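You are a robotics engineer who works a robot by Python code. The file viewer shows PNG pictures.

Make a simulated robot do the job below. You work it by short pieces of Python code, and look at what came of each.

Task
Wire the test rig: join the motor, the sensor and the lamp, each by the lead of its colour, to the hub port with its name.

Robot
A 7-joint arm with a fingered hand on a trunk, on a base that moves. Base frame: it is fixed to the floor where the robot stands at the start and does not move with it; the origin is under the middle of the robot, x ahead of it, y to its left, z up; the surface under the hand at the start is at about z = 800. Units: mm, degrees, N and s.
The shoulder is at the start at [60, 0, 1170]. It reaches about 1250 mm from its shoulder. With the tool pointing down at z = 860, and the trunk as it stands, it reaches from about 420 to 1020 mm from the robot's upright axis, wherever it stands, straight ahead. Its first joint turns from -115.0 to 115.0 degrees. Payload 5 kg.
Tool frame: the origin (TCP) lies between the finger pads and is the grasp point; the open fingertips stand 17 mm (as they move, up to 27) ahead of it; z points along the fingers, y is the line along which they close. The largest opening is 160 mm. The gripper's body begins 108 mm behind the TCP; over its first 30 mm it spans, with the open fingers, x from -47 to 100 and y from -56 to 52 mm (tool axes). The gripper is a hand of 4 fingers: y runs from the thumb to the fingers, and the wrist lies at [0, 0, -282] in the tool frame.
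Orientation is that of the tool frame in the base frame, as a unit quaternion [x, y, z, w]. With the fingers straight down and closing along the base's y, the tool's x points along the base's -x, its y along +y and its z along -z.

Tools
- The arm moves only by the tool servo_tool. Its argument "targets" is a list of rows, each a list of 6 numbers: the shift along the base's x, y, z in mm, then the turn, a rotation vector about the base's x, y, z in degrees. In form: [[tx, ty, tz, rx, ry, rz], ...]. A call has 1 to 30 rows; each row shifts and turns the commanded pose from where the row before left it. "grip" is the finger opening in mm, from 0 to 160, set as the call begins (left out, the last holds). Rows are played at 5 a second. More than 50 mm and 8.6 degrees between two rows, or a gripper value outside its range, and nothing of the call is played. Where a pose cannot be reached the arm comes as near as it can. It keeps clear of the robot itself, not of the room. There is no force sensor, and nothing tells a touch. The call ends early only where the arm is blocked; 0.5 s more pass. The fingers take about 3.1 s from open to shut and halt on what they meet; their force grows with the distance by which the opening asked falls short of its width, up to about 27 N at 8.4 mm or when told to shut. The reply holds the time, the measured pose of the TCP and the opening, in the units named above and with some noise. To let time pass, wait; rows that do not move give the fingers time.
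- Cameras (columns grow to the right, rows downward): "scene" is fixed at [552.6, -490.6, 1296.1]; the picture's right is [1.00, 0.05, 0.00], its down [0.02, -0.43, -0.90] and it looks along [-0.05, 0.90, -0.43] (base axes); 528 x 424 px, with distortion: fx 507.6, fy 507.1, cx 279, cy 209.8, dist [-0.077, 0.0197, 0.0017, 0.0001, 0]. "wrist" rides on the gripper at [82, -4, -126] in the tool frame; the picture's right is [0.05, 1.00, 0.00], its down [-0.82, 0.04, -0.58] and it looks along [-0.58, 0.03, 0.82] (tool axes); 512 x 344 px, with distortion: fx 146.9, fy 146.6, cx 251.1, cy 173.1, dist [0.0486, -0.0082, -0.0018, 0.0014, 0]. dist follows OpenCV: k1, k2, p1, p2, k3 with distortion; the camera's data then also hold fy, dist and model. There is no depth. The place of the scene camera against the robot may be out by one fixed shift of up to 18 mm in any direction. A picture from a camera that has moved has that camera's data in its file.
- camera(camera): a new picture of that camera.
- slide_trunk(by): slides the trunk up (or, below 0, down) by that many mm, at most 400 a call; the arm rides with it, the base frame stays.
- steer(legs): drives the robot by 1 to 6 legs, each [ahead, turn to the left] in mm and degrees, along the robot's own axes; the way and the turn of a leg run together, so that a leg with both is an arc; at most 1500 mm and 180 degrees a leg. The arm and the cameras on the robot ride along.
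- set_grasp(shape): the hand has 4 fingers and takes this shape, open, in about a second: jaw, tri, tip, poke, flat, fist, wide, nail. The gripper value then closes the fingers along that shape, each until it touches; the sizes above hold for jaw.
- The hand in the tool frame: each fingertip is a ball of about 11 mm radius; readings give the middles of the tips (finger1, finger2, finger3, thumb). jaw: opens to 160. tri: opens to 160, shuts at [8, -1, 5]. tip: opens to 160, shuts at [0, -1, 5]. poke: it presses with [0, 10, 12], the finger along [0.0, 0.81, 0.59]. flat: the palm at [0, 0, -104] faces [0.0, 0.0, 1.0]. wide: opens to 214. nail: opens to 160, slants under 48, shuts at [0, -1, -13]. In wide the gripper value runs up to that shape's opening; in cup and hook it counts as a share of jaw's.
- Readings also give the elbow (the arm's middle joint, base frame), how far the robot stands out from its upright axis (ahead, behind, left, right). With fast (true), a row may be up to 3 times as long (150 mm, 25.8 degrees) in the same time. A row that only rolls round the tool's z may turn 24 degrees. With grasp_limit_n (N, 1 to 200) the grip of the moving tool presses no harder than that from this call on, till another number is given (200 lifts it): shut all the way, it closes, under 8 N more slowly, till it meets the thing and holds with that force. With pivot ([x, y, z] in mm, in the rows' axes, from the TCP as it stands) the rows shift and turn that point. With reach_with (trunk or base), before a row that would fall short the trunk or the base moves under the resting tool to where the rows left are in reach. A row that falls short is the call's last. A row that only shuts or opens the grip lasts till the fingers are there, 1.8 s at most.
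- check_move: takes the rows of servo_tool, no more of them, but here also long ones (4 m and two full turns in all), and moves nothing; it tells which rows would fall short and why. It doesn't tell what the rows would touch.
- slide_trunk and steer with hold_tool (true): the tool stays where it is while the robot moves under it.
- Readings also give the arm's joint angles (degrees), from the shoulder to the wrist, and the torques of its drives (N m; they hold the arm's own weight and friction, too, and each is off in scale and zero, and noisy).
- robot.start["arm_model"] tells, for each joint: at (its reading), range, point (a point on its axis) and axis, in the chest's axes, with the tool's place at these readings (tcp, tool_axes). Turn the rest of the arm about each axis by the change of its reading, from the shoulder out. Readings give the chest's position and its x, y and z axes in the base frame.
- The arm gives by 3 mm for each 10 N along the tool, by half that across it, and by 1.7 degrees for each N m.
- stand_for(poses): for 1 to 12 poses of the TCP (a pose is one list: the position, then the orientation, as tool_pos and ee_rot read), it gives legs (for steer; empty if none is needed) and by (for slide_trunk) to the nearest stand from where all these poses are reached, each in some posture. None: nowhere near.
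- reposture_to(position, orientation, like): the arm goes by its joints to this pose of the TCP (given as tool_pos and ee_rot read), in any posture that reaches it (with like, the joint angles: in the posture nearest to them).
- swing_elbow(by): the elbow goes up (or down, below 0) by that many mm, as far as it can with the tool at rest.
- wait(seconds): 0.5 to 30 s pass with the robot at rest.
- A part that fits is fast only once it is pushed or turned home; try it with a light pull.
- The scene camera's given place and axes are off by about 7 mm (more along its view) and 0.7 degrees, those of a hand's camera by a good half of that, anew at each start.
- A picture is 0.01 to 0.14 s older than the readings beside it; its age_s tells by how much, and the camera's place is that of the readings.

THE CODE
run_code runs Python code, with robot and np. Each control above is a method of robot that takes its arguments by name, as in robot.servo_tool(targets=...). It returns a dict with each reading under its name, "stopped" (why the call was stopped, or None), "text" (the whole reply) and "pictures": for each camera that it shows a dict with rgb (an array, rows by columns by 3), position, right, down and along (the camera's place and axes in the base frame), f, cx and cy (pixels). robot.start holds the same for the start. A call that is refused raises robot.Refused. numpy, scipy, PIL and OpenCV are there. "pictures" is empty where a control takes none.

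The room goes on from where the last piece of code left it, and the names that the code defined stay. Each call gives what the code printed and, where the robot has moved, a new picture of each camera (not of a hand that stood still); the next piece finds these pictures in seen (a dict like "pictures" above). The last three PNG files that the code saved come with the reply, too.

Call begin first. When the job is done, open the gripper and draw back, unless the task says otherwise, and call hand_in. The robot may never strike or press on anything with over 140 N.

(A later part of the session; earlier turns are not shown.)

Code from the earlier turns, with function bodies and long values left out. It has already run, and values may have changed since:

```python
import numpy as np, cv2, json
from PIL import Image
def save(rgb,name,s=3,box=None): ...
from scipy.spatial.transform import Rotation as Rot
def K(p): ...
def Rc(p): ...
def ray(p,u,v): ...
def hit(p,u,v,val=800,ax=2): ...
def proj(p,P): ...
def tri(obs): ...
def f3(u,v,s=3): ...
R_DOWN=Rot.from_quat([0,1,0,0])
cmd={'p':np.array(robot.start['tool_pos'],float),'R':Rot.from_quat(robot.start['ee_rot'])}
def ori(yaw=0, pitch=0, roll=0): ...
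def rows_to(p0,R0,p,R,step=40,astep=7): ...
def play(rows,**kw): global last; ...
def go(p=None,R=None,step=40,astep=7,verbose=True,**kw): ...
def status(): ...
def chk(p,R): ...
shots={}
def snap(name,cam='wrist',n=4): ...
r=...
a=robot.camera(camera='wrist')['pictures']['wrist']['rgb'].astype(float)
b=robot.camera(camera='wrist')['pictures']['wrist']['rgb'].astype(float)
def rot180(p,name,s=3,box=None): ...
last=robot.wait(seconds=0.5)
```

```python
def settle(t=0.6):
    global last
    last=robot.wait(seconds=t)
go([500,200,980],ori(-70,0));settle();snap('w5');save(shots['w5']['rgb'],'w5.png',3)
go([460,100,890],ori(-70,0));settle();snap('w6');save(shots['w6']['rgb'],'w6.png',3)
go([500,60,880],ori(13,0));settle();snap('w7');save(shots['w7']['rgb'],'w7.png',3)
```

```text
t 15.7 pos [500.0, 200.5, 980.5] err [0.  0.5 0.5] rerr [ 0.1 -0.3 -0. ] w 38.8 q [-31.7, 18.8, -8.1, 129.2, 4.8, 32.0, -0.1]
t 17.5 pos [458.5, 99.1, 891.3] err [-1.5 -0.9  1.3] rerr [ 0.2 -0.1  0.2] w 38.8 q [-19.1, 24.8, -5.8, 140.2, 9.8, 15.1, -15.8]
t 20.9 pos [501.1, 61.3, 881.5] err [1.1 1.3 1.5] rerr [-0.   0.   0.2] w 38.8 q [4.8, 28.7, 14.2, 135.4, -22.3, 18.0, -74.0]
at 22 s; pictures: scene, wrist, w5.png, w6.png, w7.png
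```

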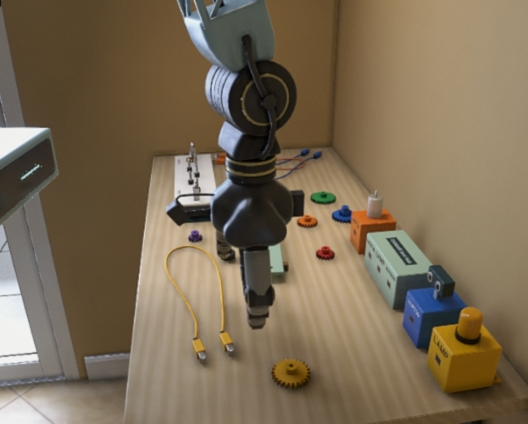

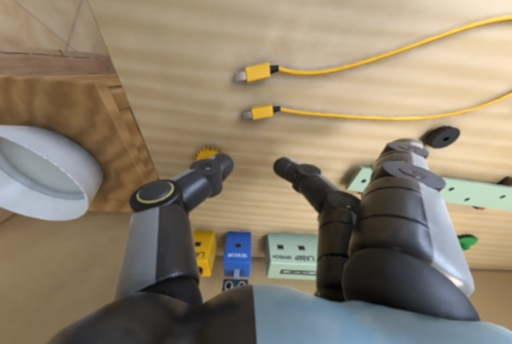

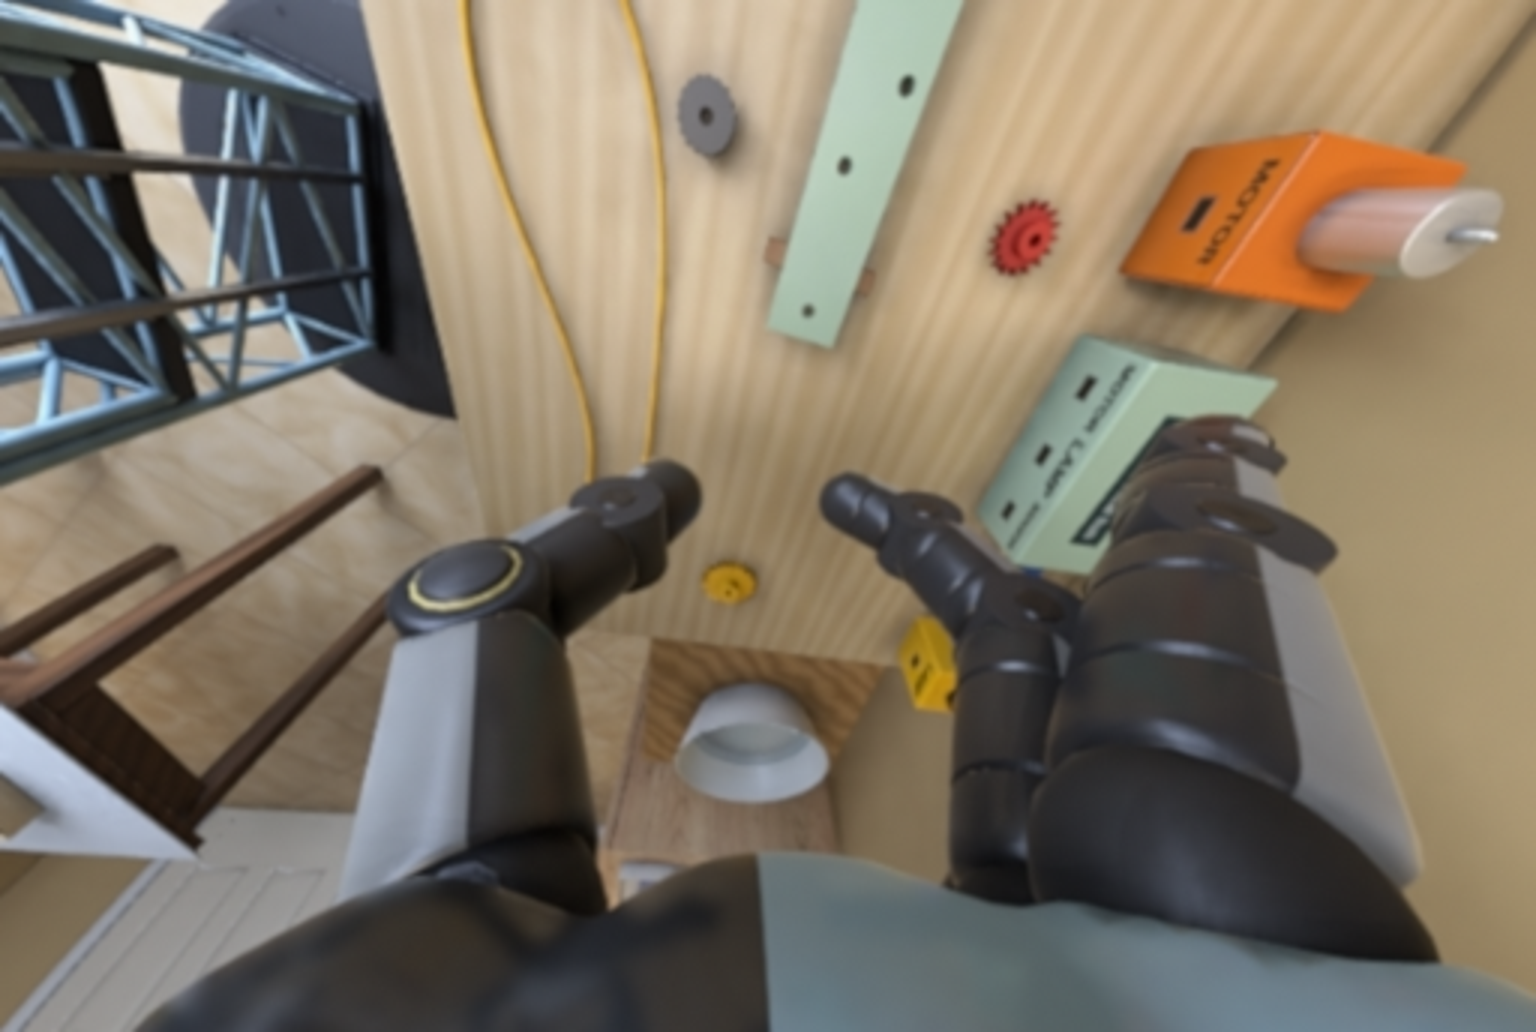

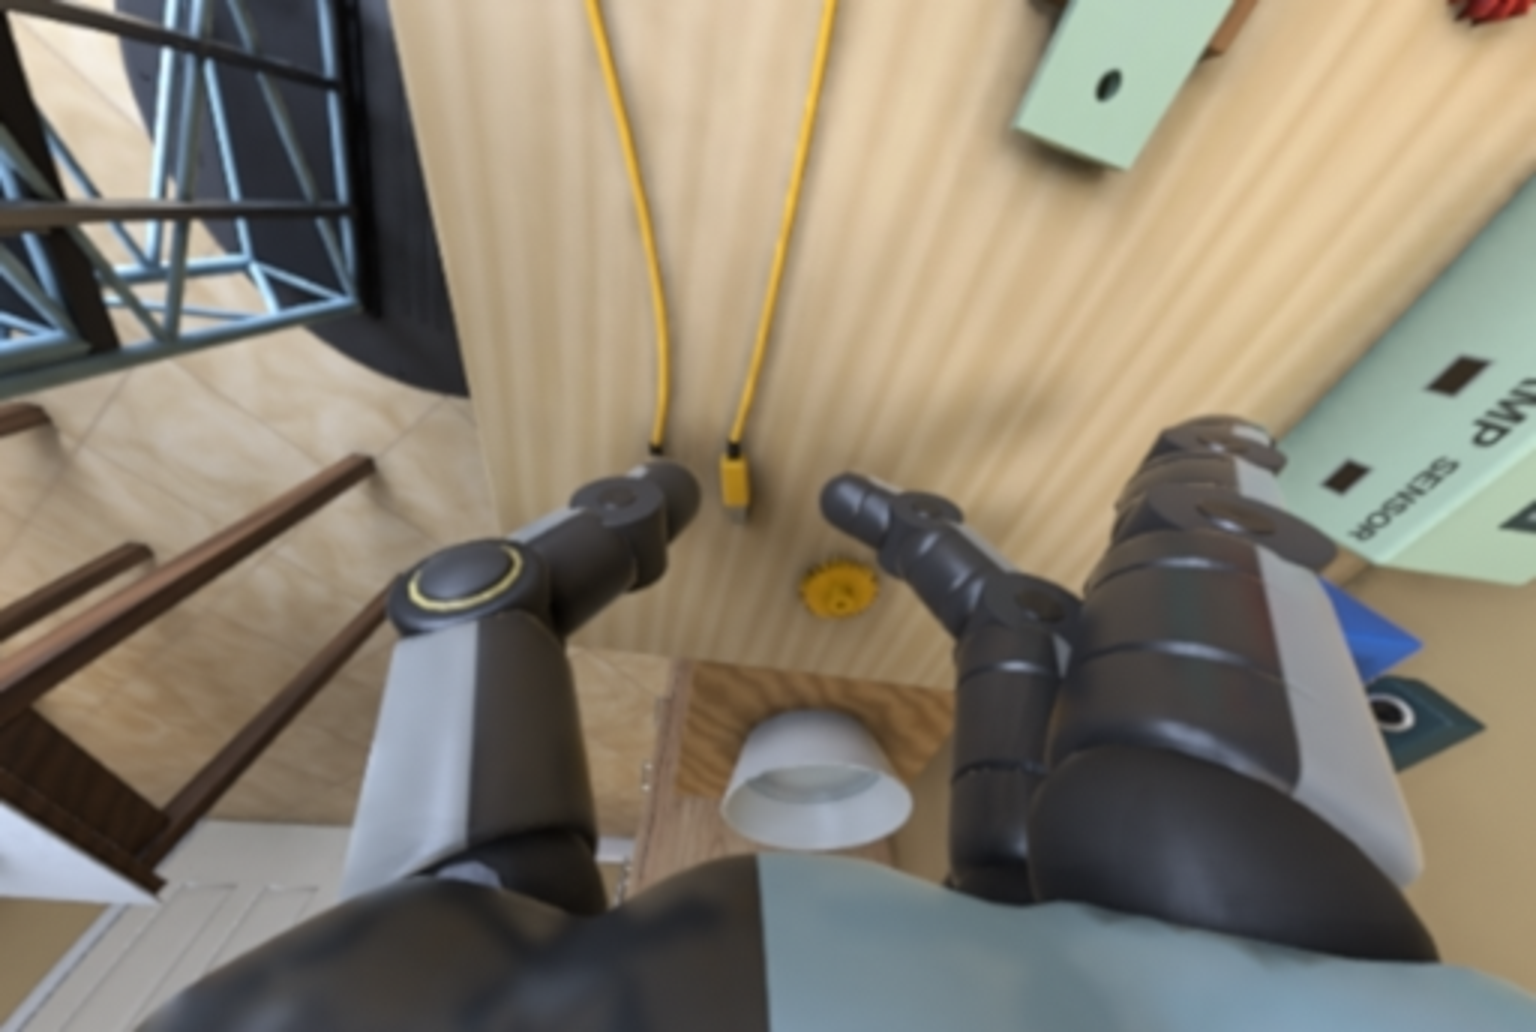

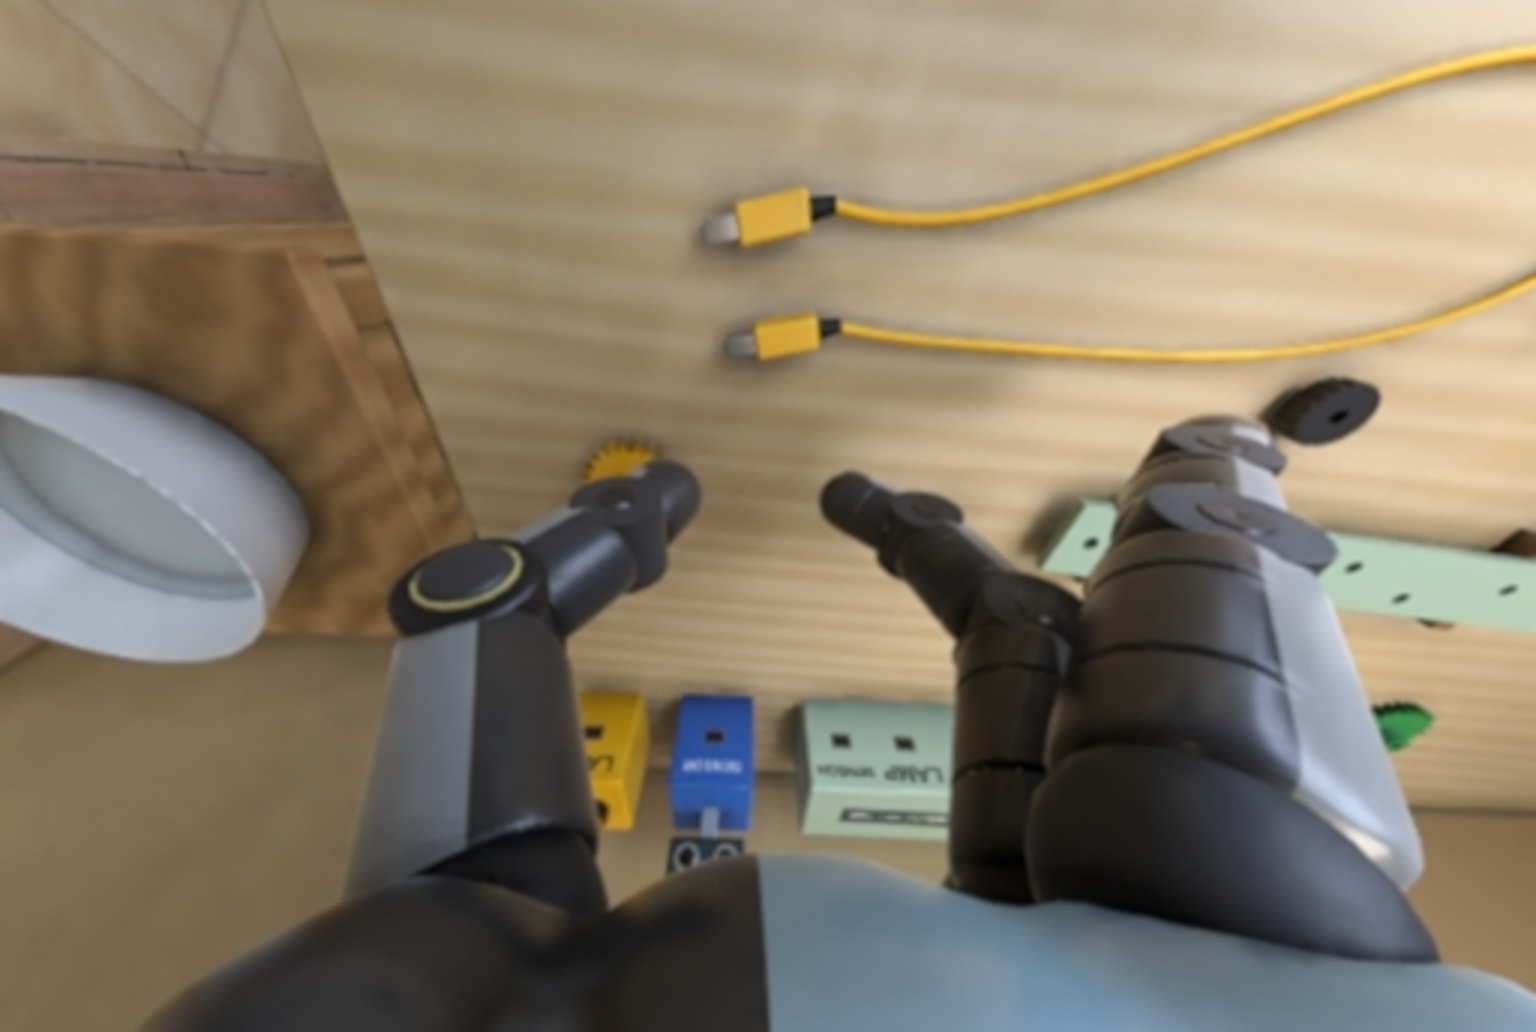

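```python
for k,p in shots.items():
    if k[0]=='w':
        print(k,p['tR'].inv().apply(p['position']-p['tp']),p['cR'].inv().apply(p['position']-p['cp']),(p['cR'].inv()*Rot.from_matrix(Rc(p))).as_rotvec(degrees=True).round(2).tolist())
def blob(p,u,v,r=4):
    g=p['rgb'].astype(float).max(2)
    for it in range(3):
        s=4;R=r+2
        xs=np.arange(-R,R+.01,1/s);X,Y=np.meshgrid(xs,xs)
        pa=cv2.remap(g.astype(np.float32),(X+u).astype(np.float32),(Y+v).astype(np.float32),cv2.INTER_CUBIC)
        D=np.hypot(X,Y)
        bg=np.median(pa[(D>r)&(D<=R)]);mn=pa[D<r].min()
        w=np.clip((bg-pa)/(bg-mn)-0.35,0,0.4)*(D<=r+1)
        from scipy import ndimage as ni
        lab,n=ni.label(w>0); i=np.argmin(np.where(D<r,pa,1e9)); w=w*(lab==lab.flat[i])
        u+=(w*X).sum()/w.sum();v+=(w*Y).sum()/w.sum()
    return u,v
raw={
'w0':{'h1':(486,346),'h2':(563,334),'h3':(609,353),'h4':(650,328),'h5':(705,345),'h6':(761,323),'h7':(812,324),'bk1':(533,226),'bk2':(926,277),'pm':(640,517)},
'w1':{'h1':(812,346),'h2':(897,352),'h3':(930,379),'h4':(985,364),'h5':(1028,391),'h6':(1095,383),'h7':(1141,394),'bk1':(931,241),'pm':(866,541),'hm':(779,538),'hl':(731,536),'hs':(685,533),'ps':(589,530),'yg':(490,307)},
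'w2':{'h1':(803,301),'h2':(929,310),'h3':(976,351),'h4':(1058,328),'h5':(1116,369),'h6':(1217,355),'h7':(1284,373),'bk1':(989,127),'pm':(879,575),'hm':(761,570),'hl':(698,568),'hs':(635,565),'pl':(377,554),'yg':(314,236)},
'w3':{'h1':(863,51),'h2':(1108,70),'h3':(1162,164),'h4':(1342,113),'h5':(1396,198),'pm':(910,485),'hm':(768,479),'hl':(692,475),'hs':(616,471),'pl':(296,454)},
'w4':{'h1':(931,335),'h2':(1049,342),'h3':(1085,378),'h4':(1170,358),'h5':(1216,393),'h6':(1314,383),'h7':(1373,398),'bk1':(1147,177),'hm':(848,555),'hl':(792,553),'hs':(737,551),'yg':(488,280)},
'w5':{'h1':(808,311),'h2':(844,165),'h3':(906,86),'bk1':(706,116),'pm':(1198,214),'hm':(1086,388),'hl':(1044,455),'hs':(1008,510),'pl':(915,661)},
'w6':{'h1':(1109,85),'hl':(1457,375),'hs':(1346,477)},
'w7':{'h1':(1091,543),'h2':(1354,567),'h3':(1401,598),'h4':(1508,590),'hl':(904,743),'hs':(841,740),'ps':(714,736),'pl':(594,732)},
's0':{'h1':(812,802),'h2':(797,745),'h3':(820,718),'h4':(791,691),'h5':(810,661),'h6':(787,632),'h7':(790,607),'yg':(873,1098),'pm':(1064,697),'hm':(1110,765),'hl':(1136,806),'hs':(1166,851),'ps':(1235,958),'pl':(1314,1078)}}
obs={}
for s,d in raw.items():
    for k,uv in d.items():
        u,v=f3(*uv); r=3
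        if s=='w3' and k[0]=='h' and k[1].isdigit(): r=8
        elif s=='w6': r=10
        elif s in('w3','w5','w7','w2'): r=5 if s!='w2' else 4
        if s=='w5' and k=='pm': r=8
        if s=='s0' and k in('pl','ps'): r=5
        if s=='s0' and k in('hm','hl','hs'): r=4
        b=blob(shots[s],u,v,r)
        if np.hypot(b[0]-u,b[1]-v)>1: print('far',s,k,u,v,b); b=(u,v)
        obs[(s,k)]=b
from scipy.optimize import least_squares
def corr(p,x):
    q=dict(p);M=Rc(p);q['position']=np.array(p['position'])+M@x[:3];M=M@Rot.from_rotvec(x[3:6],degrees=True).as_matrix()
    q['right'],q['down'],q['along']=M.T;return q
def bundle(obs,verbose=True):
    ks=sorted({k for s,k in obs});ss=sorted({s for s,k in obs if s[0]!='s'})
    X0=np.array([tri([(shots[s],*obs[(s,kk)]) for s,kk in obs if kk==k])[0] for k in ks])
    def unpack(x): return x[:6],x[6:12],x[12:12+6*len(ss)].reshape(-1,6),x[12+6*len(ss):].reshape(-1,3)
    def res(x):
        w,sc,e,X=unpack(x);r=[]
        for s in ss+['s0']:
            c=corr(shots[s],sc) if s[0]=='s' else corr(shots[s],w+e[ss.index(s)])
            kk=[k for s2,k in obs if s2==s]
            r+=list(((proj(c,X[[ks.index(k) for k in kk]])-np.array([obs[(s,k)] for k in kk]))/0.2).ravel())
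        return np.concatenate([r,w/np.array([4,4,4,.5,.5,.5]),sc/np.array([15,15,15,.8,.8,.8]),(e/np.array([.3,.3,.3,.06,.06,.06])).ravel()])
    sol=least_squares(res,np.concatenate([np.zeros(12+6*len(ss)),X0.ravel()]),loss='soft_l1')
    w,sc,e,X=unpack(sol.x)
    n=2*len(obs);print('rms px',np.sqrt(np.mean(sol.fun[:n]**2))*0.2,'max',abs(sol.fun[:n]).max()*.2)
    cov=np.linalg.inv(sol.jac.T@sol.jac);sd=np.sqrt(np.diag(cov))
    print('wrist',w.round(2).tolist(),sd[:6].round(2).tolist());print('scene',sc.round(2).tolist());print(np.round(e,2).tolist())
    for i,k in enumerate(ks): print(k,X[i],sd[12+6*len(ss)+3*i:][:3])
    return w,sc,dict(zip(ks,X))
WC,SC,PT=bundle(obs)
```

```text
w0 [  82.3   -4.3 -127.6] [  82.5   -4.4 -127.7] [-28.12, -26.83, 84.04]
w1 [  82.3   -3.4 -125.9] [  79.7   -3.5 -125.4] [-28.11, -26.59, 84.25]
w2 [  82.2   -3.9 -127.7] [  81.4   -3.1 -128.3] [-27.84, -26.62, 84.29]
w3 [  82.1   -2.9 -127.5] [  82.7   -3.3 -127.4] [-28.2, -26.72, 84.19]
w4 [  80.1   -5.1 -127.4] [  81.7   -2.7 -129.3] [-27.98, -26.73, 84.01]
w5 [  81.2   -4.2 -126.9] [  81.9   -4.8 -127.3] [-28.42, -26.53, 83.98]
w6 [  81.2   -3.1 -126.6] [  80.4   -5.2 -128.1] [-28.33, -26.51, 83.92]
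w7 [  82.4   -3.9 -126.6] [  81.    -3.1 -128.3] [-28.11, -26.78, 84.23]
far w7 pl 197.66666666666666 243.66666666666666 (np.float64(194.59015756242488), np.float64(244.1253724537405))
rms px 2.2429794475581244 max 27.402310347867797
wrist [-2.19, -0.43, 3.09, 0.35, -0.34, -0.23] [0.52, 1.13, 1.04, 0.12, 0.1, 0.11]
scene [11.53, 3.85, -8.81, -0.55, 0.17, 0.35]
[[-0.06, -0.05, 0.02, 0.01, 0.01, -0.04], [-0.02, 0.08, -1.24, -0.01, -0.01, 0.04], [0.02, 0.03, 0.03, -0.01, 0.02, 0.02], [-0.72, -0.02, 0.29, 0.04, 0.0, 0.01], [0.36, -0.23, -0.41, 0.16, 0.04, 0.03], [0.11, 0.16, 0.11, -0.07, 0.05, -0.02], [-0.15, -0.12, -0.11, 0.03, -0.09, 0.03], [0.14, 0.11, 27.83, -1.78, -2.48, -1.86]]
bk1 [431.4 293.8 818. ] [0.4 0.5 1.6]
bk2 [ 404.3  436.6 1250.2] [ 525296.  1756139.1 5227076.3]
h1 [513.8 239.5 820.8] [0.5 0.4 1.6]
h2 [500.2 303.  823.5] [0.4 0.5 1.5]
h3 [512.  337.3 822.9] [0.5 0.5 1.5]
h4 [491.5 371.4 823.2] [0.5 0.7 1.5]
h5 [501.4 414.9 822.6] [0.5 0.7 1.5]
h6 [482.6 459.  822.8] [0.6 0.7 1.5]
h7 [481.5 500.  822.7] [0.7 0.8 1.5]
hl [695.8 222.8 833.8] [0.9 0.6 1.5]
hm [685.5 266.8 834.1] [0.8 0.6 1.5]
hs [705.8 178.9 833.8] [0.9 0.7 1.5]
pl [745.3   7.8 834.1] [1.1 1.1 1.5]
pm [666.2 349.7 834.3] [0.8 0.7 1.5]
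ps [725.6  88.9 835.4] [1.4 3.7 3.2]
yg [554.5   6.7 819.2] [0.7 0.9 1.7]
at 22 s; pictures: none, as the robot has not moved
```

```python
for k in [('w0','bk2'),('w7','pl')]: obs.pop(k)
a,b,c=obs.pop(('w7','h2')),obs.pop(('w7','h3')),obs.pop(('w7','h4'))
print(proj(corr(shots['w7'],WC),[PT['h%d'%i] for i in range(1,8)]),a,b,c)
obs[('w7','h4')]=a;obs[('w7','h5')]=b;obs[('w7','h6')]=c
WC,SC,PT=bundle(obs)
```

```text
[[363.  180.1]
 [408.1 183.6]
 [419.9 193.6]
 [451.8 188.9]
 [467.3 199. ]
 [503.2 196.4]
 [523.  201. ]] (np.float64(450.8552793768346), np.float64(188.6971825765008)) (np.float64(466.57097407996514), np.float64(198.98493258680176)) (np.float64(502.2917534239574), np.float64(196.30015918903118))
rms px 0.07126763133705365 max 0.2963810796668014
wrist [-2.3, -0.9, 3.43, 0.34, -0.21, -0.28] [0.48, 0.98, 0.88, 0.11, 0.08, 0.09]
scene [8.56, 7.25, -3.45, -0.39, 0.3, -0.18]
[[-0.02, -0.11, -0.06, 0.03, 0.01, -0.04], [-0.08, 0.13, -0.75, -0.02, -0.01, 0.02], [0.03, 0.09, 0.22, -0.04, 0.0, 0.0], [-0.87, 0.04, 0.18, -0.02, 0.03, -0.02], [0.54, -0.48, -0.12, 0.06, 0.02, -0.02], [0.03, 0.16, 0.14, -0.05, -0.01, 0.01], [-0.05, -0.08, -0.19, 0.04, -0.06, 0.06], [0.1, 0.04, 0.21, 0.01, 0.0, -0.01]]
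bk1 [431.3 294.  817. ] [0.4 0.5 1.4]
h1 [513.6 239.7 821.4] [0.3 0.4 1.3]
h2 [500.3 303.6 821.6] [0.4 0.4 1.3]
h3 [512.  337.8 821.7] [0.4 0.5 1.3]
h4 [491.3 372.2 821.7] [0.5 0.5 1.3]
h5 [501.1 415.4 821.7] [0.5 0.6 1.3]
h6 [482.1 459.7 821.8] [0.6 0.6 1.3]
h7 [481.  500.6 821.8] [0.6 0.7 1.3]
hl [694.5 223.4 834.9] [0.6 0.5 1.3]
hm [684.4 267.1 834.9] [0.6 0.6 1.3]
hs [704.6 179.7 834.9] [0.6 0.5 1.3]
pl [744.2   9.5 834.8] [0.8 0.7 1.3]
pm [665.2 349.7 834.9] [0.6 0.6 1.3]
ps [725.   92.1 834.9] [0.8 0.6 1.4]
yg [554.8   7.5 819. ] [0.6 0.6 1.5]
at 22 s; pictures: none, as the robot has not moved
```

```python
YAW=13.05
N=np.array([np.cos(np.radians(YAW)),np.sin(np.radians(YAW)),0]);T=np.array([-N[1],N[0],0]);Z=np.array([0,0,1.])
def B(a,b,z): return a*N+b*T+z*Z
def ab(P): P=np.array(P,float); return np.stack([P@N,P@T,P@Z],-1)
def C(name):
    p=shots[name] if isinstance(name,str) else name
    return corr(p,SC if p['f']>300 else WC)
for k in PT: print(k,ab(PT[k]))
def ortho(c,o,ex,ey,xr,yr,s=2,grid=None,name=None):
    # picture of the plane o+x*ex+y*ey ; x to the right, y up
    from PIL import ImageDraw
    xs=np.arange(xr[0],xr[1],1/s)+.5/s;ys=np.arange(yr[1],yr[0],-1/s)-.5/s
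    X,Y=np.meshgrid(xs,ys);P=np.array(o)+X[...,None]*np.array(ex)+Y[...,None]*np.array(ey)
    Q=(P.reshape(-1,3)-c['position'])@Rc(c);x=Q[:,0]/Q[:,2];y=Q[:,1]/Q[:,2];r2=x*x+y*y;k1,k2,p1,p2,k3=c['dist']
    f=1+k1*r2+k2*r2*r2
    u=c['f']*(x*f+2*p1*x*y+p2*(r2+2*x*x))+c['cx'];v=c['fy']*(y*f+p1*(r2+2*y*y)+2*p2*x*y)+c['cy']
    bad=(Q[:,2]<=0)|(r2>5);u[bad]=-99
    im=cv2.remap(c['rgb'],u.reshape(X.shape).astype(np.float32),v.reshape(X.shape).astype(np.float32),cv2.INTER_CUBIC)
    im=Image.fromarray(im)
    if grid:
        d=ImageDraw.Draw(im,'RGBA')
        for g in np.arange(np.ceil(xr[0]/grid)*grid,xr[1],grid):
            d.line([((g-xr[0])*s,0),((g-xr[0])*s,im.height)],fill=(0,255,255,70));d.text(((g-xr[0])*s+2,2),'%g'%g,fill=(255,0,0,255))
        for g in np.arange(np.ceil(yr[0]/grid)*grid,yr[1],grid):
            d.line([(0,(yr[1]-g)*s),(im.width,(yr[1]-g)*s)],fill=(0,255,255,70));d.text((2,(yr[1]-g)*s+2),'%g'%g,fill=(255,0,0,255))
    if name: im.save(name)
    return im
def top(name,z,ar,br,s=2,grid=50,out=None):
    # a to the right, b up
    return ortho(C(name),[0,0,z],N,T,ar,br,s,grid,out)
go([500,200,1020],ori(13,0))
go([480,700,1020],ori(13,0));settle();snap('w8');save(shots['w8']['rgb'],'w8.png',3)
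top('w8',803,(300,850),(300,850),2.4,50,'t8.png')
top('s0',803,(300,850),(-300,850),1.3,50,'ts.png')
```

```text
bk1 [486.6 189.  817. ]
h1 [554.4 117.6 821.4]
h2 [556.  182.8 821.6]
h3 [575.1 213.4 821.7]
h4 [562.6 251.7 821.7]
h5 [581.9 291.5 821.7]
h6 [573.5 338.9 821.8]
h7 [581.6 379.1 821.8]
hl [727.   60.8 834.9]
hm [727.  105.6 834.9]
hs [727.   16.  834.9]
pl [ 727.2 -158.7  834.8]
pm [726.9 190.5 834.9]
ps [727.1 -74.  834.9]
yg [ 542.1 -117.9  819. ]
t 23.0 pos [500.3, 201.2, 1019.4] err [ 0.3  1.2 -0.6] rerr [-0.   0.1 -0.1] w 38.8 q [-2.2, 16.3, 25.2, 127.9, -11.4, 37.9, -67.3]
t 26.1 pos [481.0, 700.7, 1021.6] err [1.  0.7 1.6] rerr [-0.2  0.1 -0.3] w 38.8 q [-46.0, 48.8, 23.3, 71.2, -19.3, 64.1, -32.1]
at 27 s; pictures: scene, wrist, w8.png, t8.png, ts.png
```

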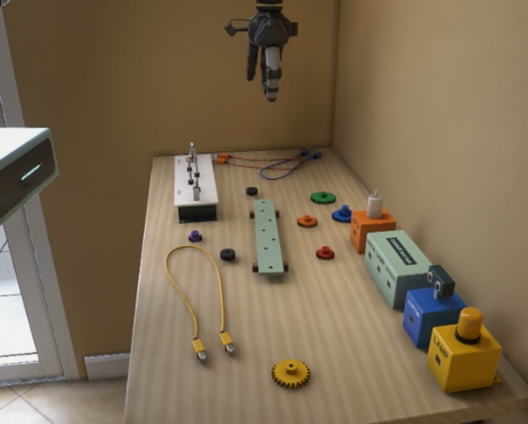

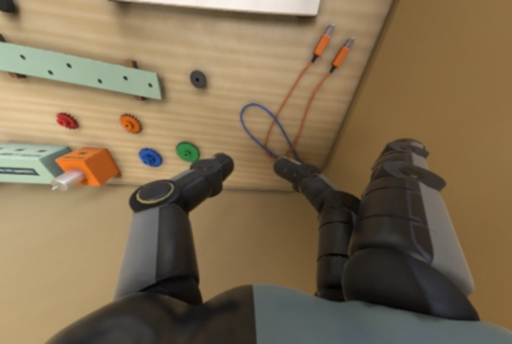

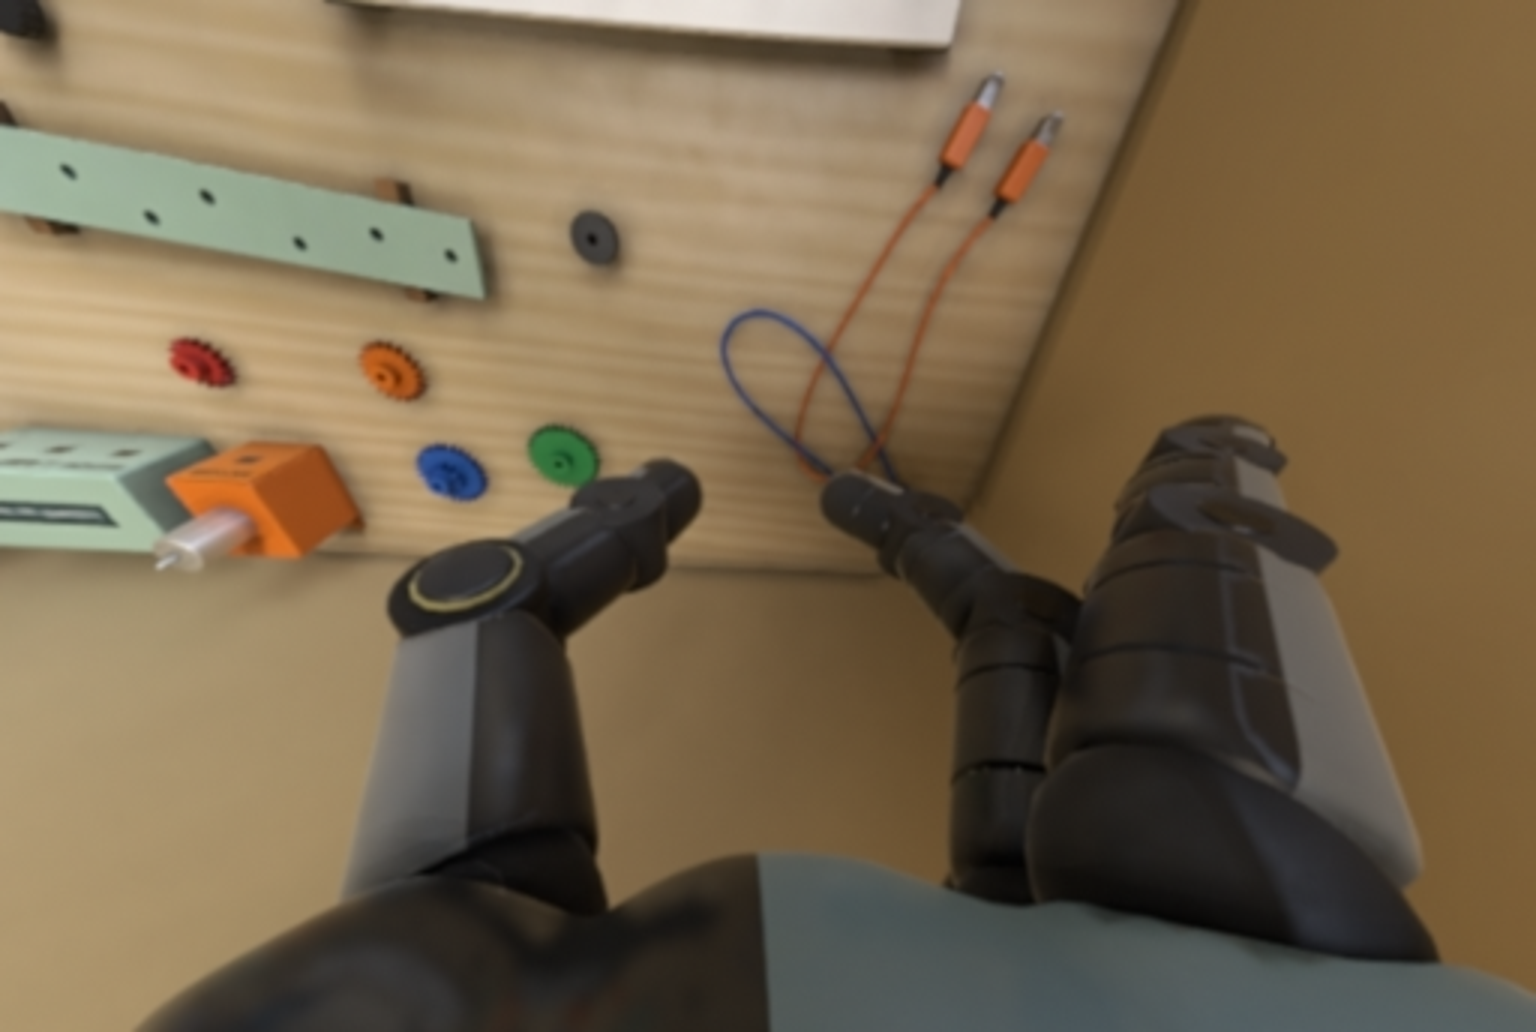

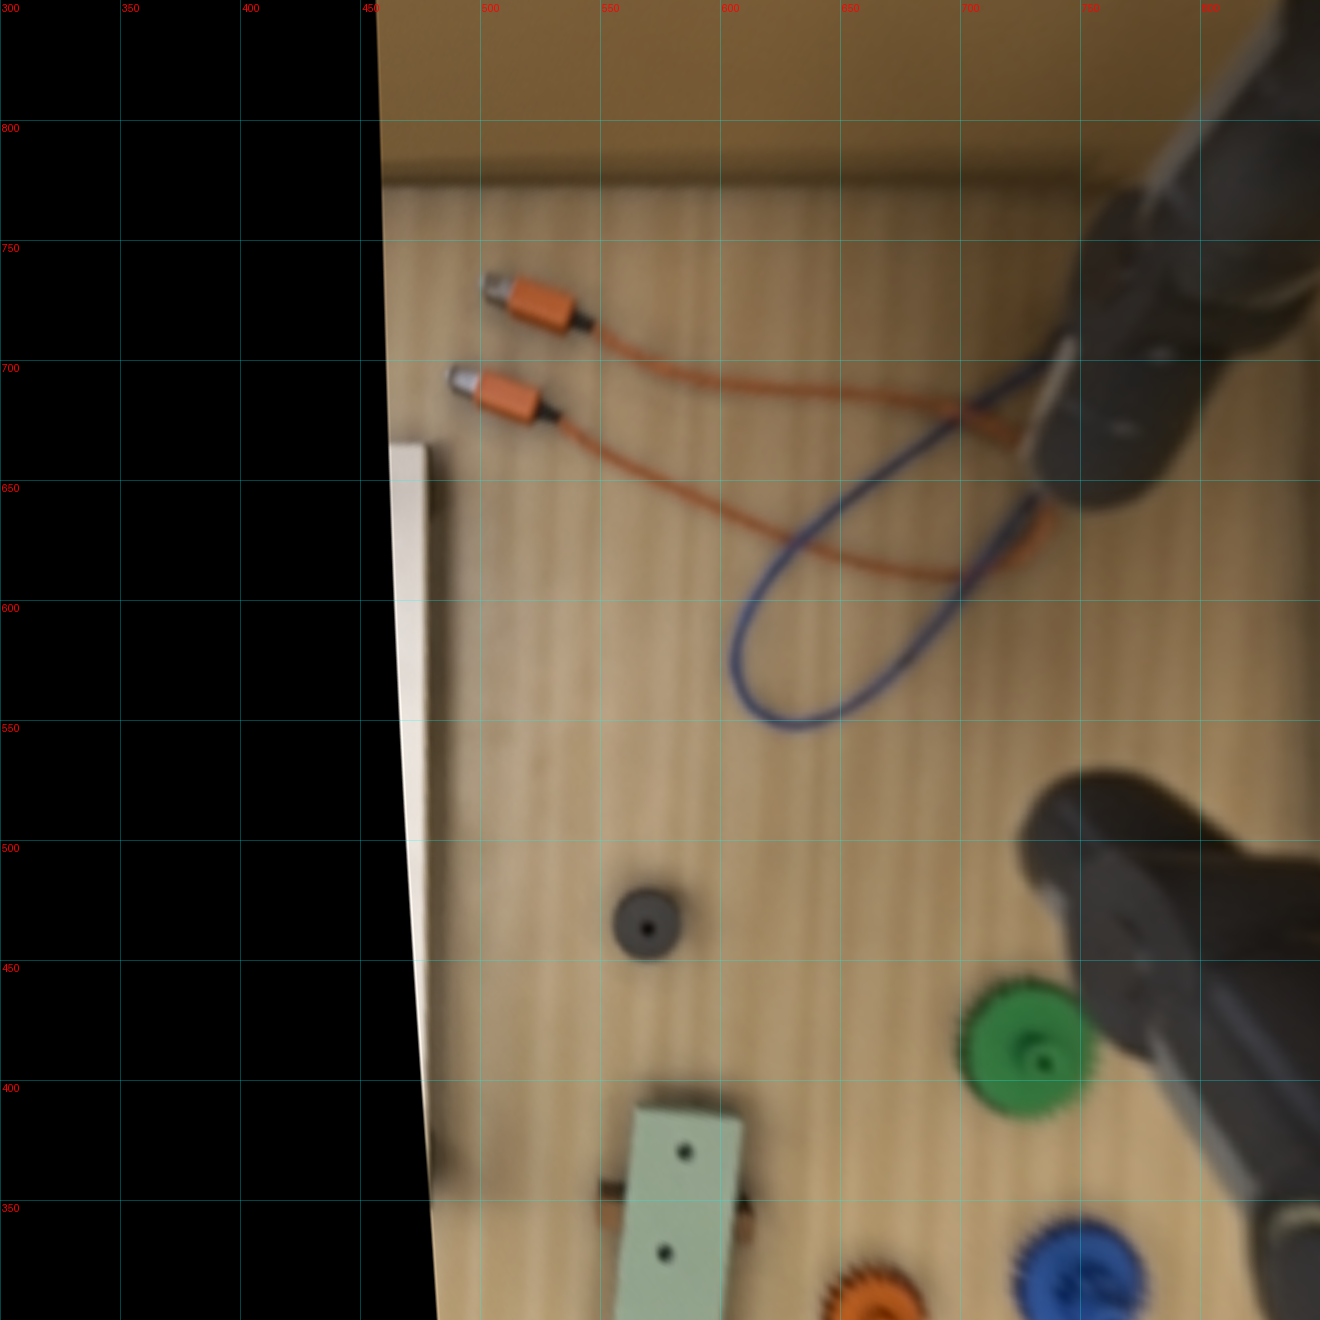

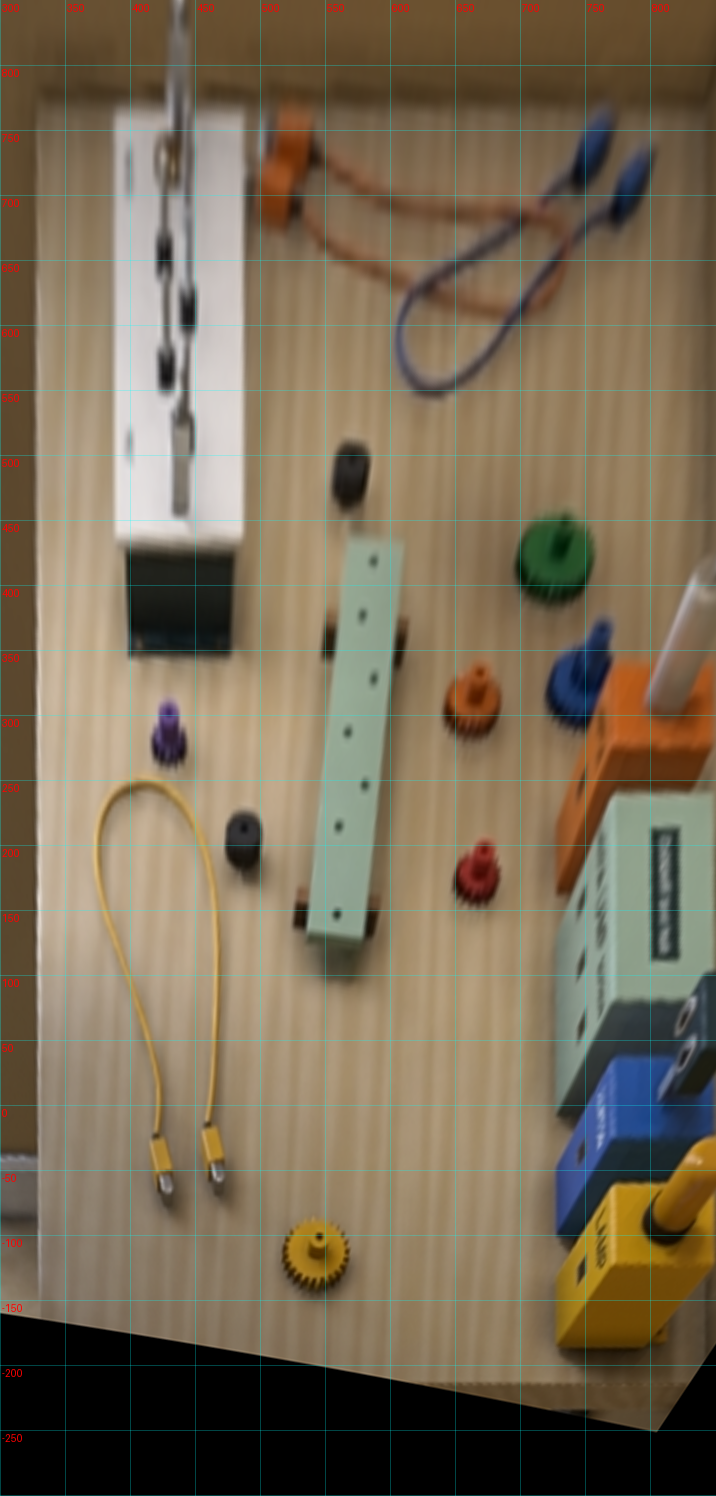

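```python
go([520,400,1020],ori(13,0))
FT={}
for sh in ['nail','tri','poke','tip']:
    last=robot.set_grasp(shape=sh);settle(1.0);print(sh,'open',last['fingertips'],last['width'])
    for g in ([40,28,16,0] if sh!='poke' else [0]):
        play([[0]*6],grip=g);settle(1.5);print(sh,g,last['fingertips'],last['width']);FT[(sh,g)]=last['fingertips']
        if g==16 or sh=='poke': snap('f_'+sh);snap('sf_'+sh,'scene')
ims=[Image.fromarray(shots['f_'+s]['rgb']).resize((768,516),Image.BICUBIC) for s in ['nail','tri','poke','tip']]
M=Image.new('RGB',(1536,1032))
for i,im in enumerate(ims): M.paste(im,((i%2)*768,(i//2)*516))
M.save('shapes.png')
a=top('w7',810,(400,490),(-80,10),8,10);b=top('w6',810,(400,490),(-80,10),8,10);c=top('s0',810,(400,490),(-80,10),8,10);d=top('w1',810,(400,490),(-80,10),8,10)
M=Image.new('RGB',(1440,1440))
for i,im in enumerate([a,b,c,d]): M.paste(im,((i%2)*720,(i//2)*720))
M.save('yp.png')
```

```text
t 28.8 pos [522.0, 402.5, 1020.6] err [2.  2.5 0.6] rerr [ 0.2  0.  -0. ] w 38.8 q [-21.2, 27.9, 25.0, 109.4, -15.8, 45.9, -48.2]
nail open [[30.1, 118.9, -9.9], [0.3, 89.8, 7.3], [-30.3, 124.0, -14.9], [-0.5, -92.5, 3.8]] 159.1
nail 40 [[29.5, 124.9, -15.5], [0.1, 30.7, -12.0], [-29.9, 124.8, -15.8], [0.4, -32.7, -14.1]] 39.1
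nail 28 [[29.9, 124.1, -13.8], [-0.5, 23.5, -12.0], [-29.6, 123.2, -12.7], [0.4, -27.2, -14.7]] 26.9
nail 16 [[29.8, 125.0, -15.0], [0.6, 17.8, -11.9], [-30.3, 124.7, -15.3], [0.1, -20.8, -14.2]] 16.2
nail 0 [[30.4, 95.0, 4.9], [0.0, 6.5, -11.8], [-29.7, 95.3, 3.9], [0.2, -10.1, -15.1]] 0.0
tri open [[30.4, 91.2, 6.6], [0.5, 91.0, 6.0], [-29.8, 123.8, -13.9], [0.0, -92.7, 2.8]] 159.1
tri 40 [[30.3, 29.9, 6.2], [-0.3, 29.4, 5.6], [-30.5, 124.2, -13.9], [0.0, -32.5, 4.0]] 40.4
tri 28 [[29.8, 24.0, 6.1], [-0.3, 23.7, 6.1], [-30.1, 125.3, -15.5], [0.7, -27.4, 3.8]] 26.9
tri 16 [[30.4, 18.9, 5.4], [0.1, 18.6, 5.5], [-29.7, 123.4, -12.1], [-0.2, -20.8, 3.9]] 15.9
tri 0 [[29.9, -10.1, -1.5], [0.8, 11.0, 6.9], [-29.9, 94.3, 3.9], [0.3, -4.7, 1.4]] 0.0
poke open [[29.3, 14.5, -38.6], [0.4, 14.4, -40.5], [-29.5, 13.8, -40.3], [0.3, 0.2, 3.6]] 0.0
poke 0 [[29.3, 14.5, -38.6], [0.4, 14.4, -40.5], [-29.5, 13.8, -40.3], [0.3, 0.2, 3.6]] 0.0
tip open [[29.7, 125.0, -15.3], [-0.2, 90.9, 5.9], [-30.1, 123.7, -14.8], [0.0, -93.2, 4.1]] 159.6
tip 40 [[29.7, 123.2, -13.0], [0.3, 29.7, 6.2], [-30.2, 123.2, -13.1], [-0.3, -33.0, 3.6]] 42.1
tip 28 [[30.1, 125.1, -14.7], [0.1, 24.3, 4.3], [-30.2, 124.6, -14.4], [-0.1, -26.2, 4.0]] 28.2
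tip 16 [[30.4, 122.1, -13.6], [-0.3, 18.5, 5.4], [-30.8, 122.8, -12.6], [-0.4, -20.8, 3.1]] 16.1
tip 0 [[30.3, 103.4, 0.7], [-0.3, 6.8, 6.4], [-30.0, 94.6, 3.5], [-0.1, -9.0, 3.3]] 0.0
at 77 s; pictures: scene, wrist, shapes.png, yp.png
```

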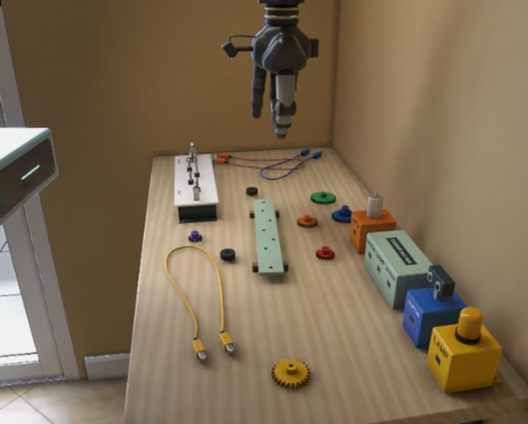

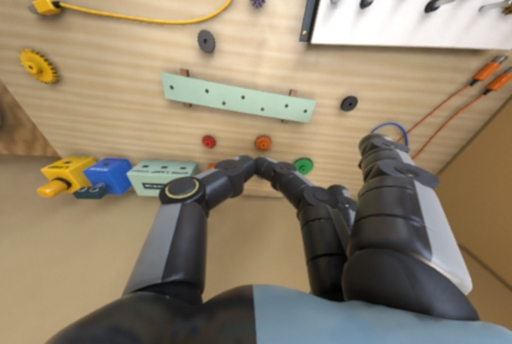

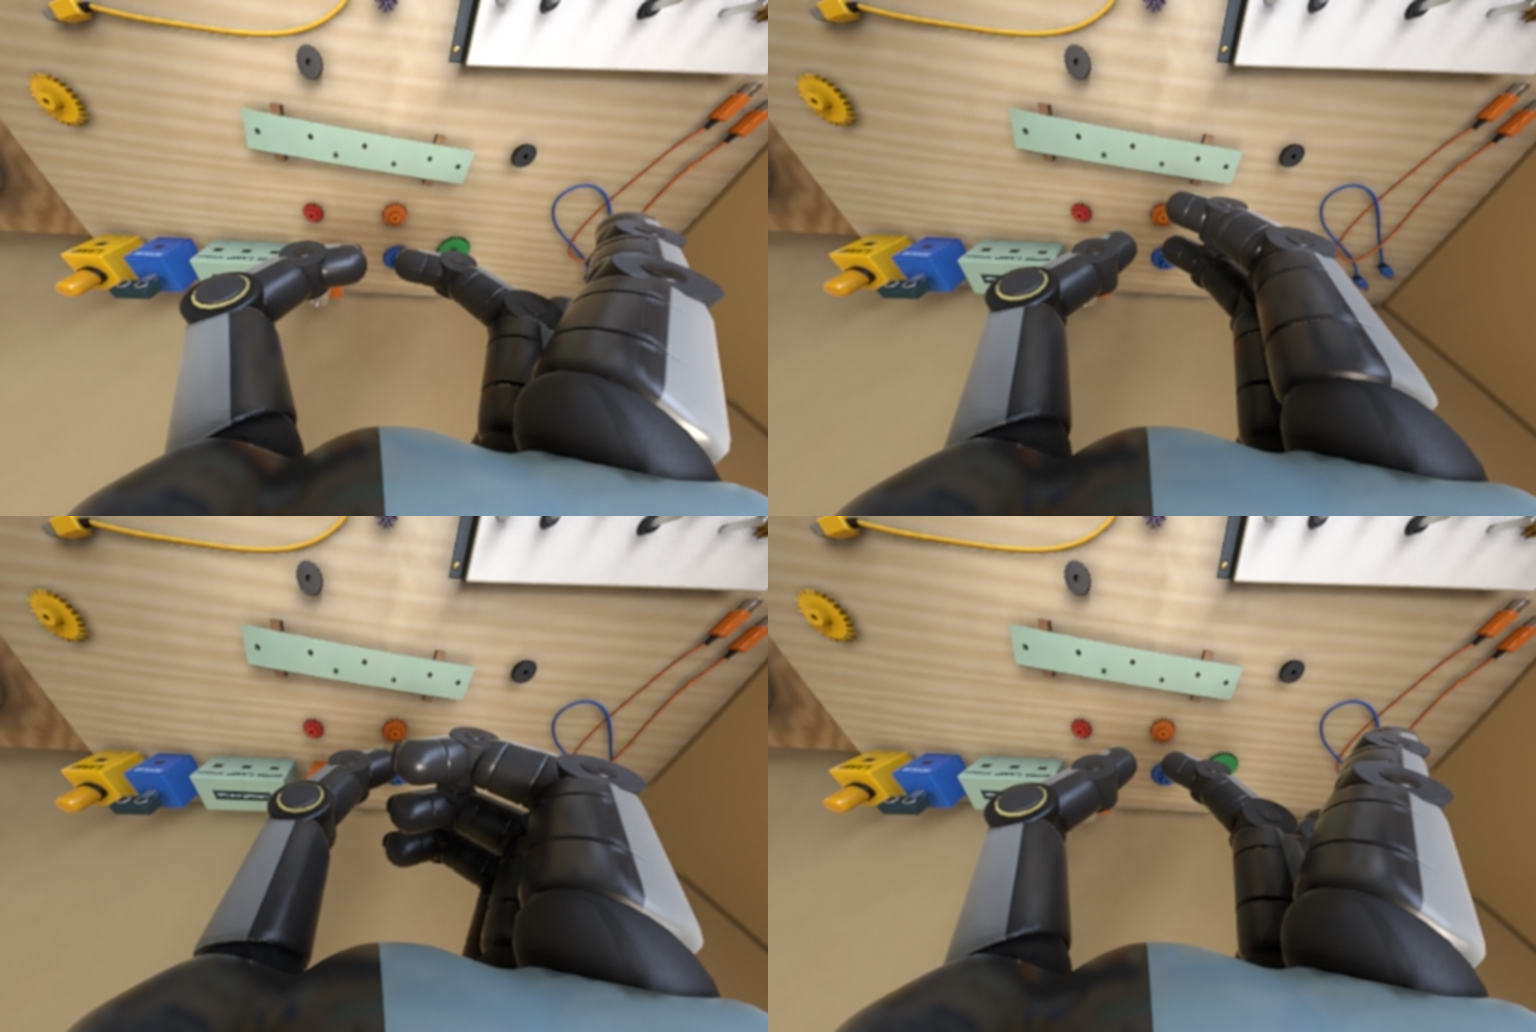

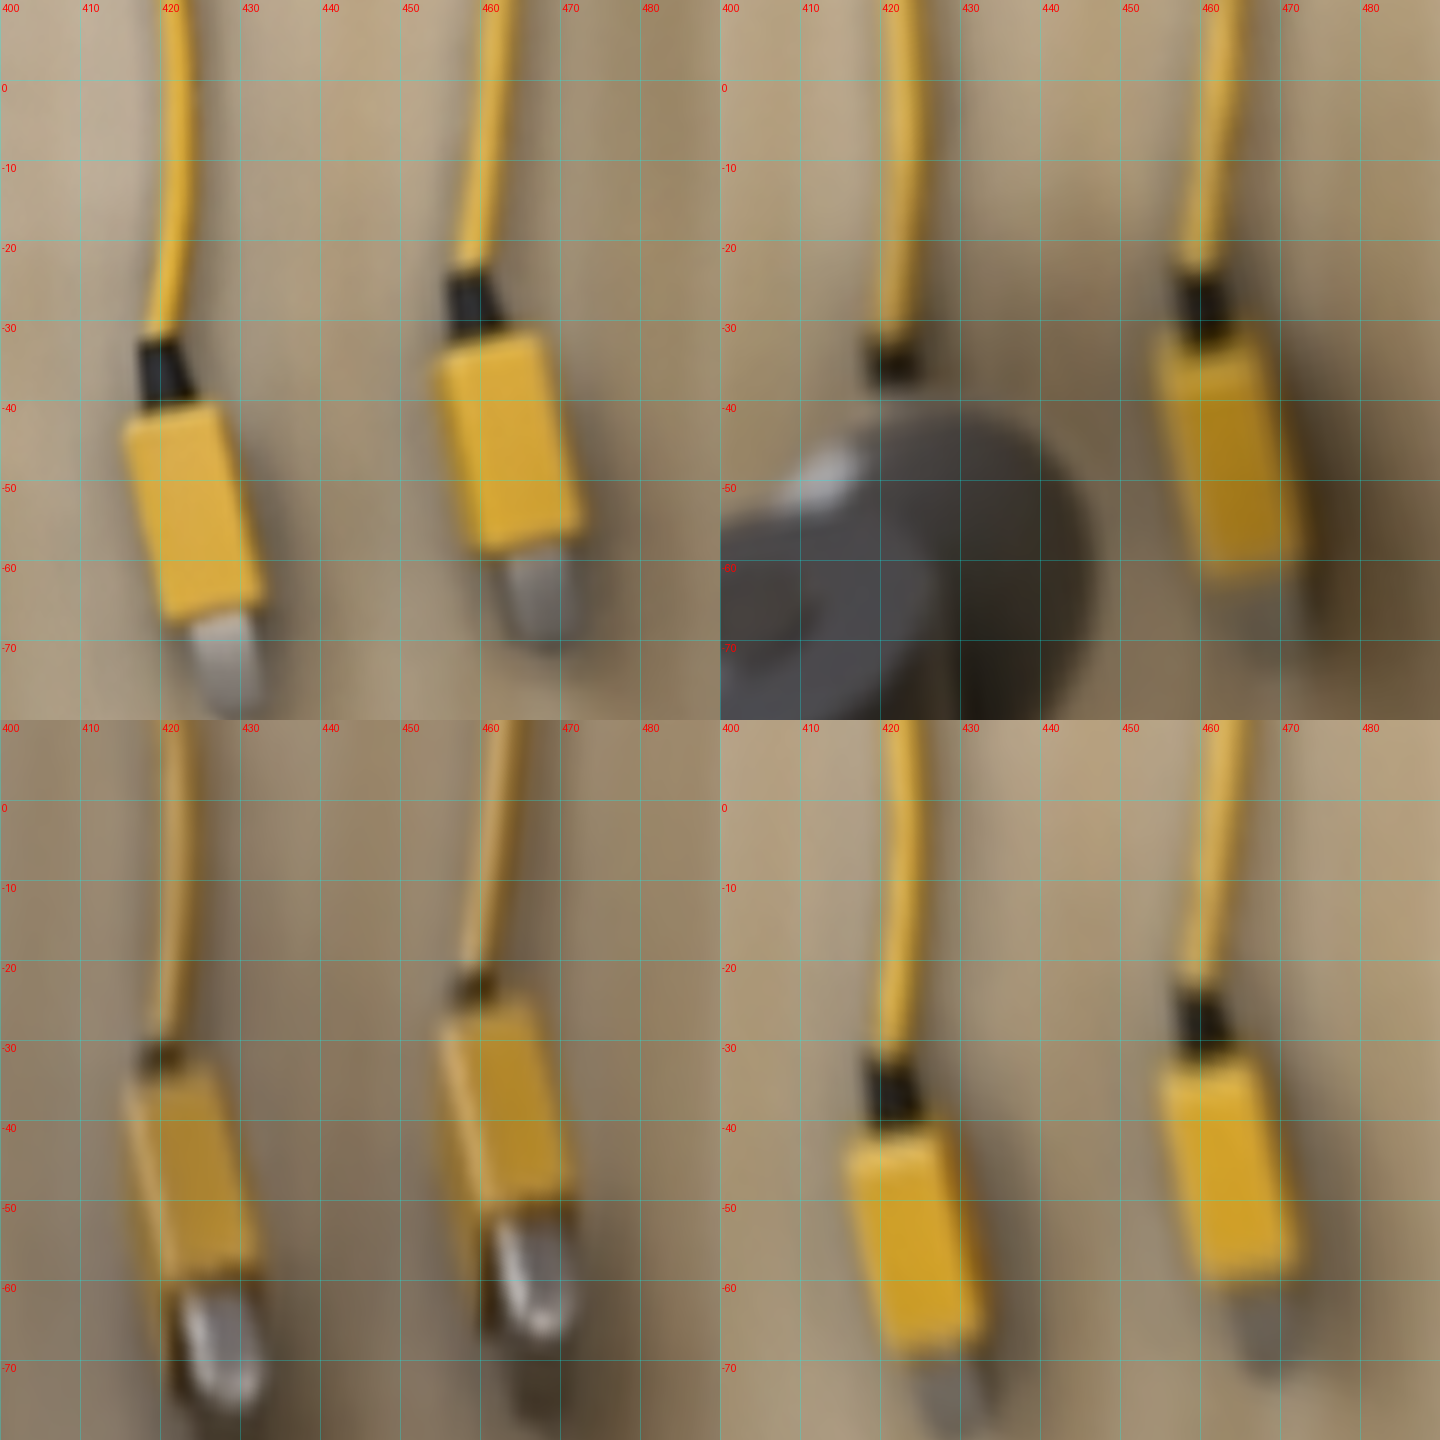

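```python
def face(name,br,zr=(795,885),s=5,grid=10,a=727): 
    im=ortho(C(name),a*N,-T,Z,(-br[1],-br[0]),zr,s,grid); return im
def tile(ims,name,cols=1):
    w=max(i.width for i in ims);h=max(i.height for i in ims);rows=(len(ims)+cols-1)//cols
    M=Image.new('RGB',(w*cols,h*rows))
    for i,im in enumerate(ims): M.paste(im,((i%cols)*w,(i//cols)*h))
    M.save(name)
tile([face('w3',(-20,230),s=6),face('w6',(-20,230),s=6),face('s0',(-20,230),s=6)],'faces.png')
tile([face('w6',(0,80),(815,855),s=16,grid=5),face('w5',(150,230),(815,855),s=16,grid=5)],'faces2.png')
save(shots['s0']['rgb'],'yp.png',16,(180,320,250,375))
```

```text
at 77 s; pictures: faces.png, faces2.png, yp.png
```

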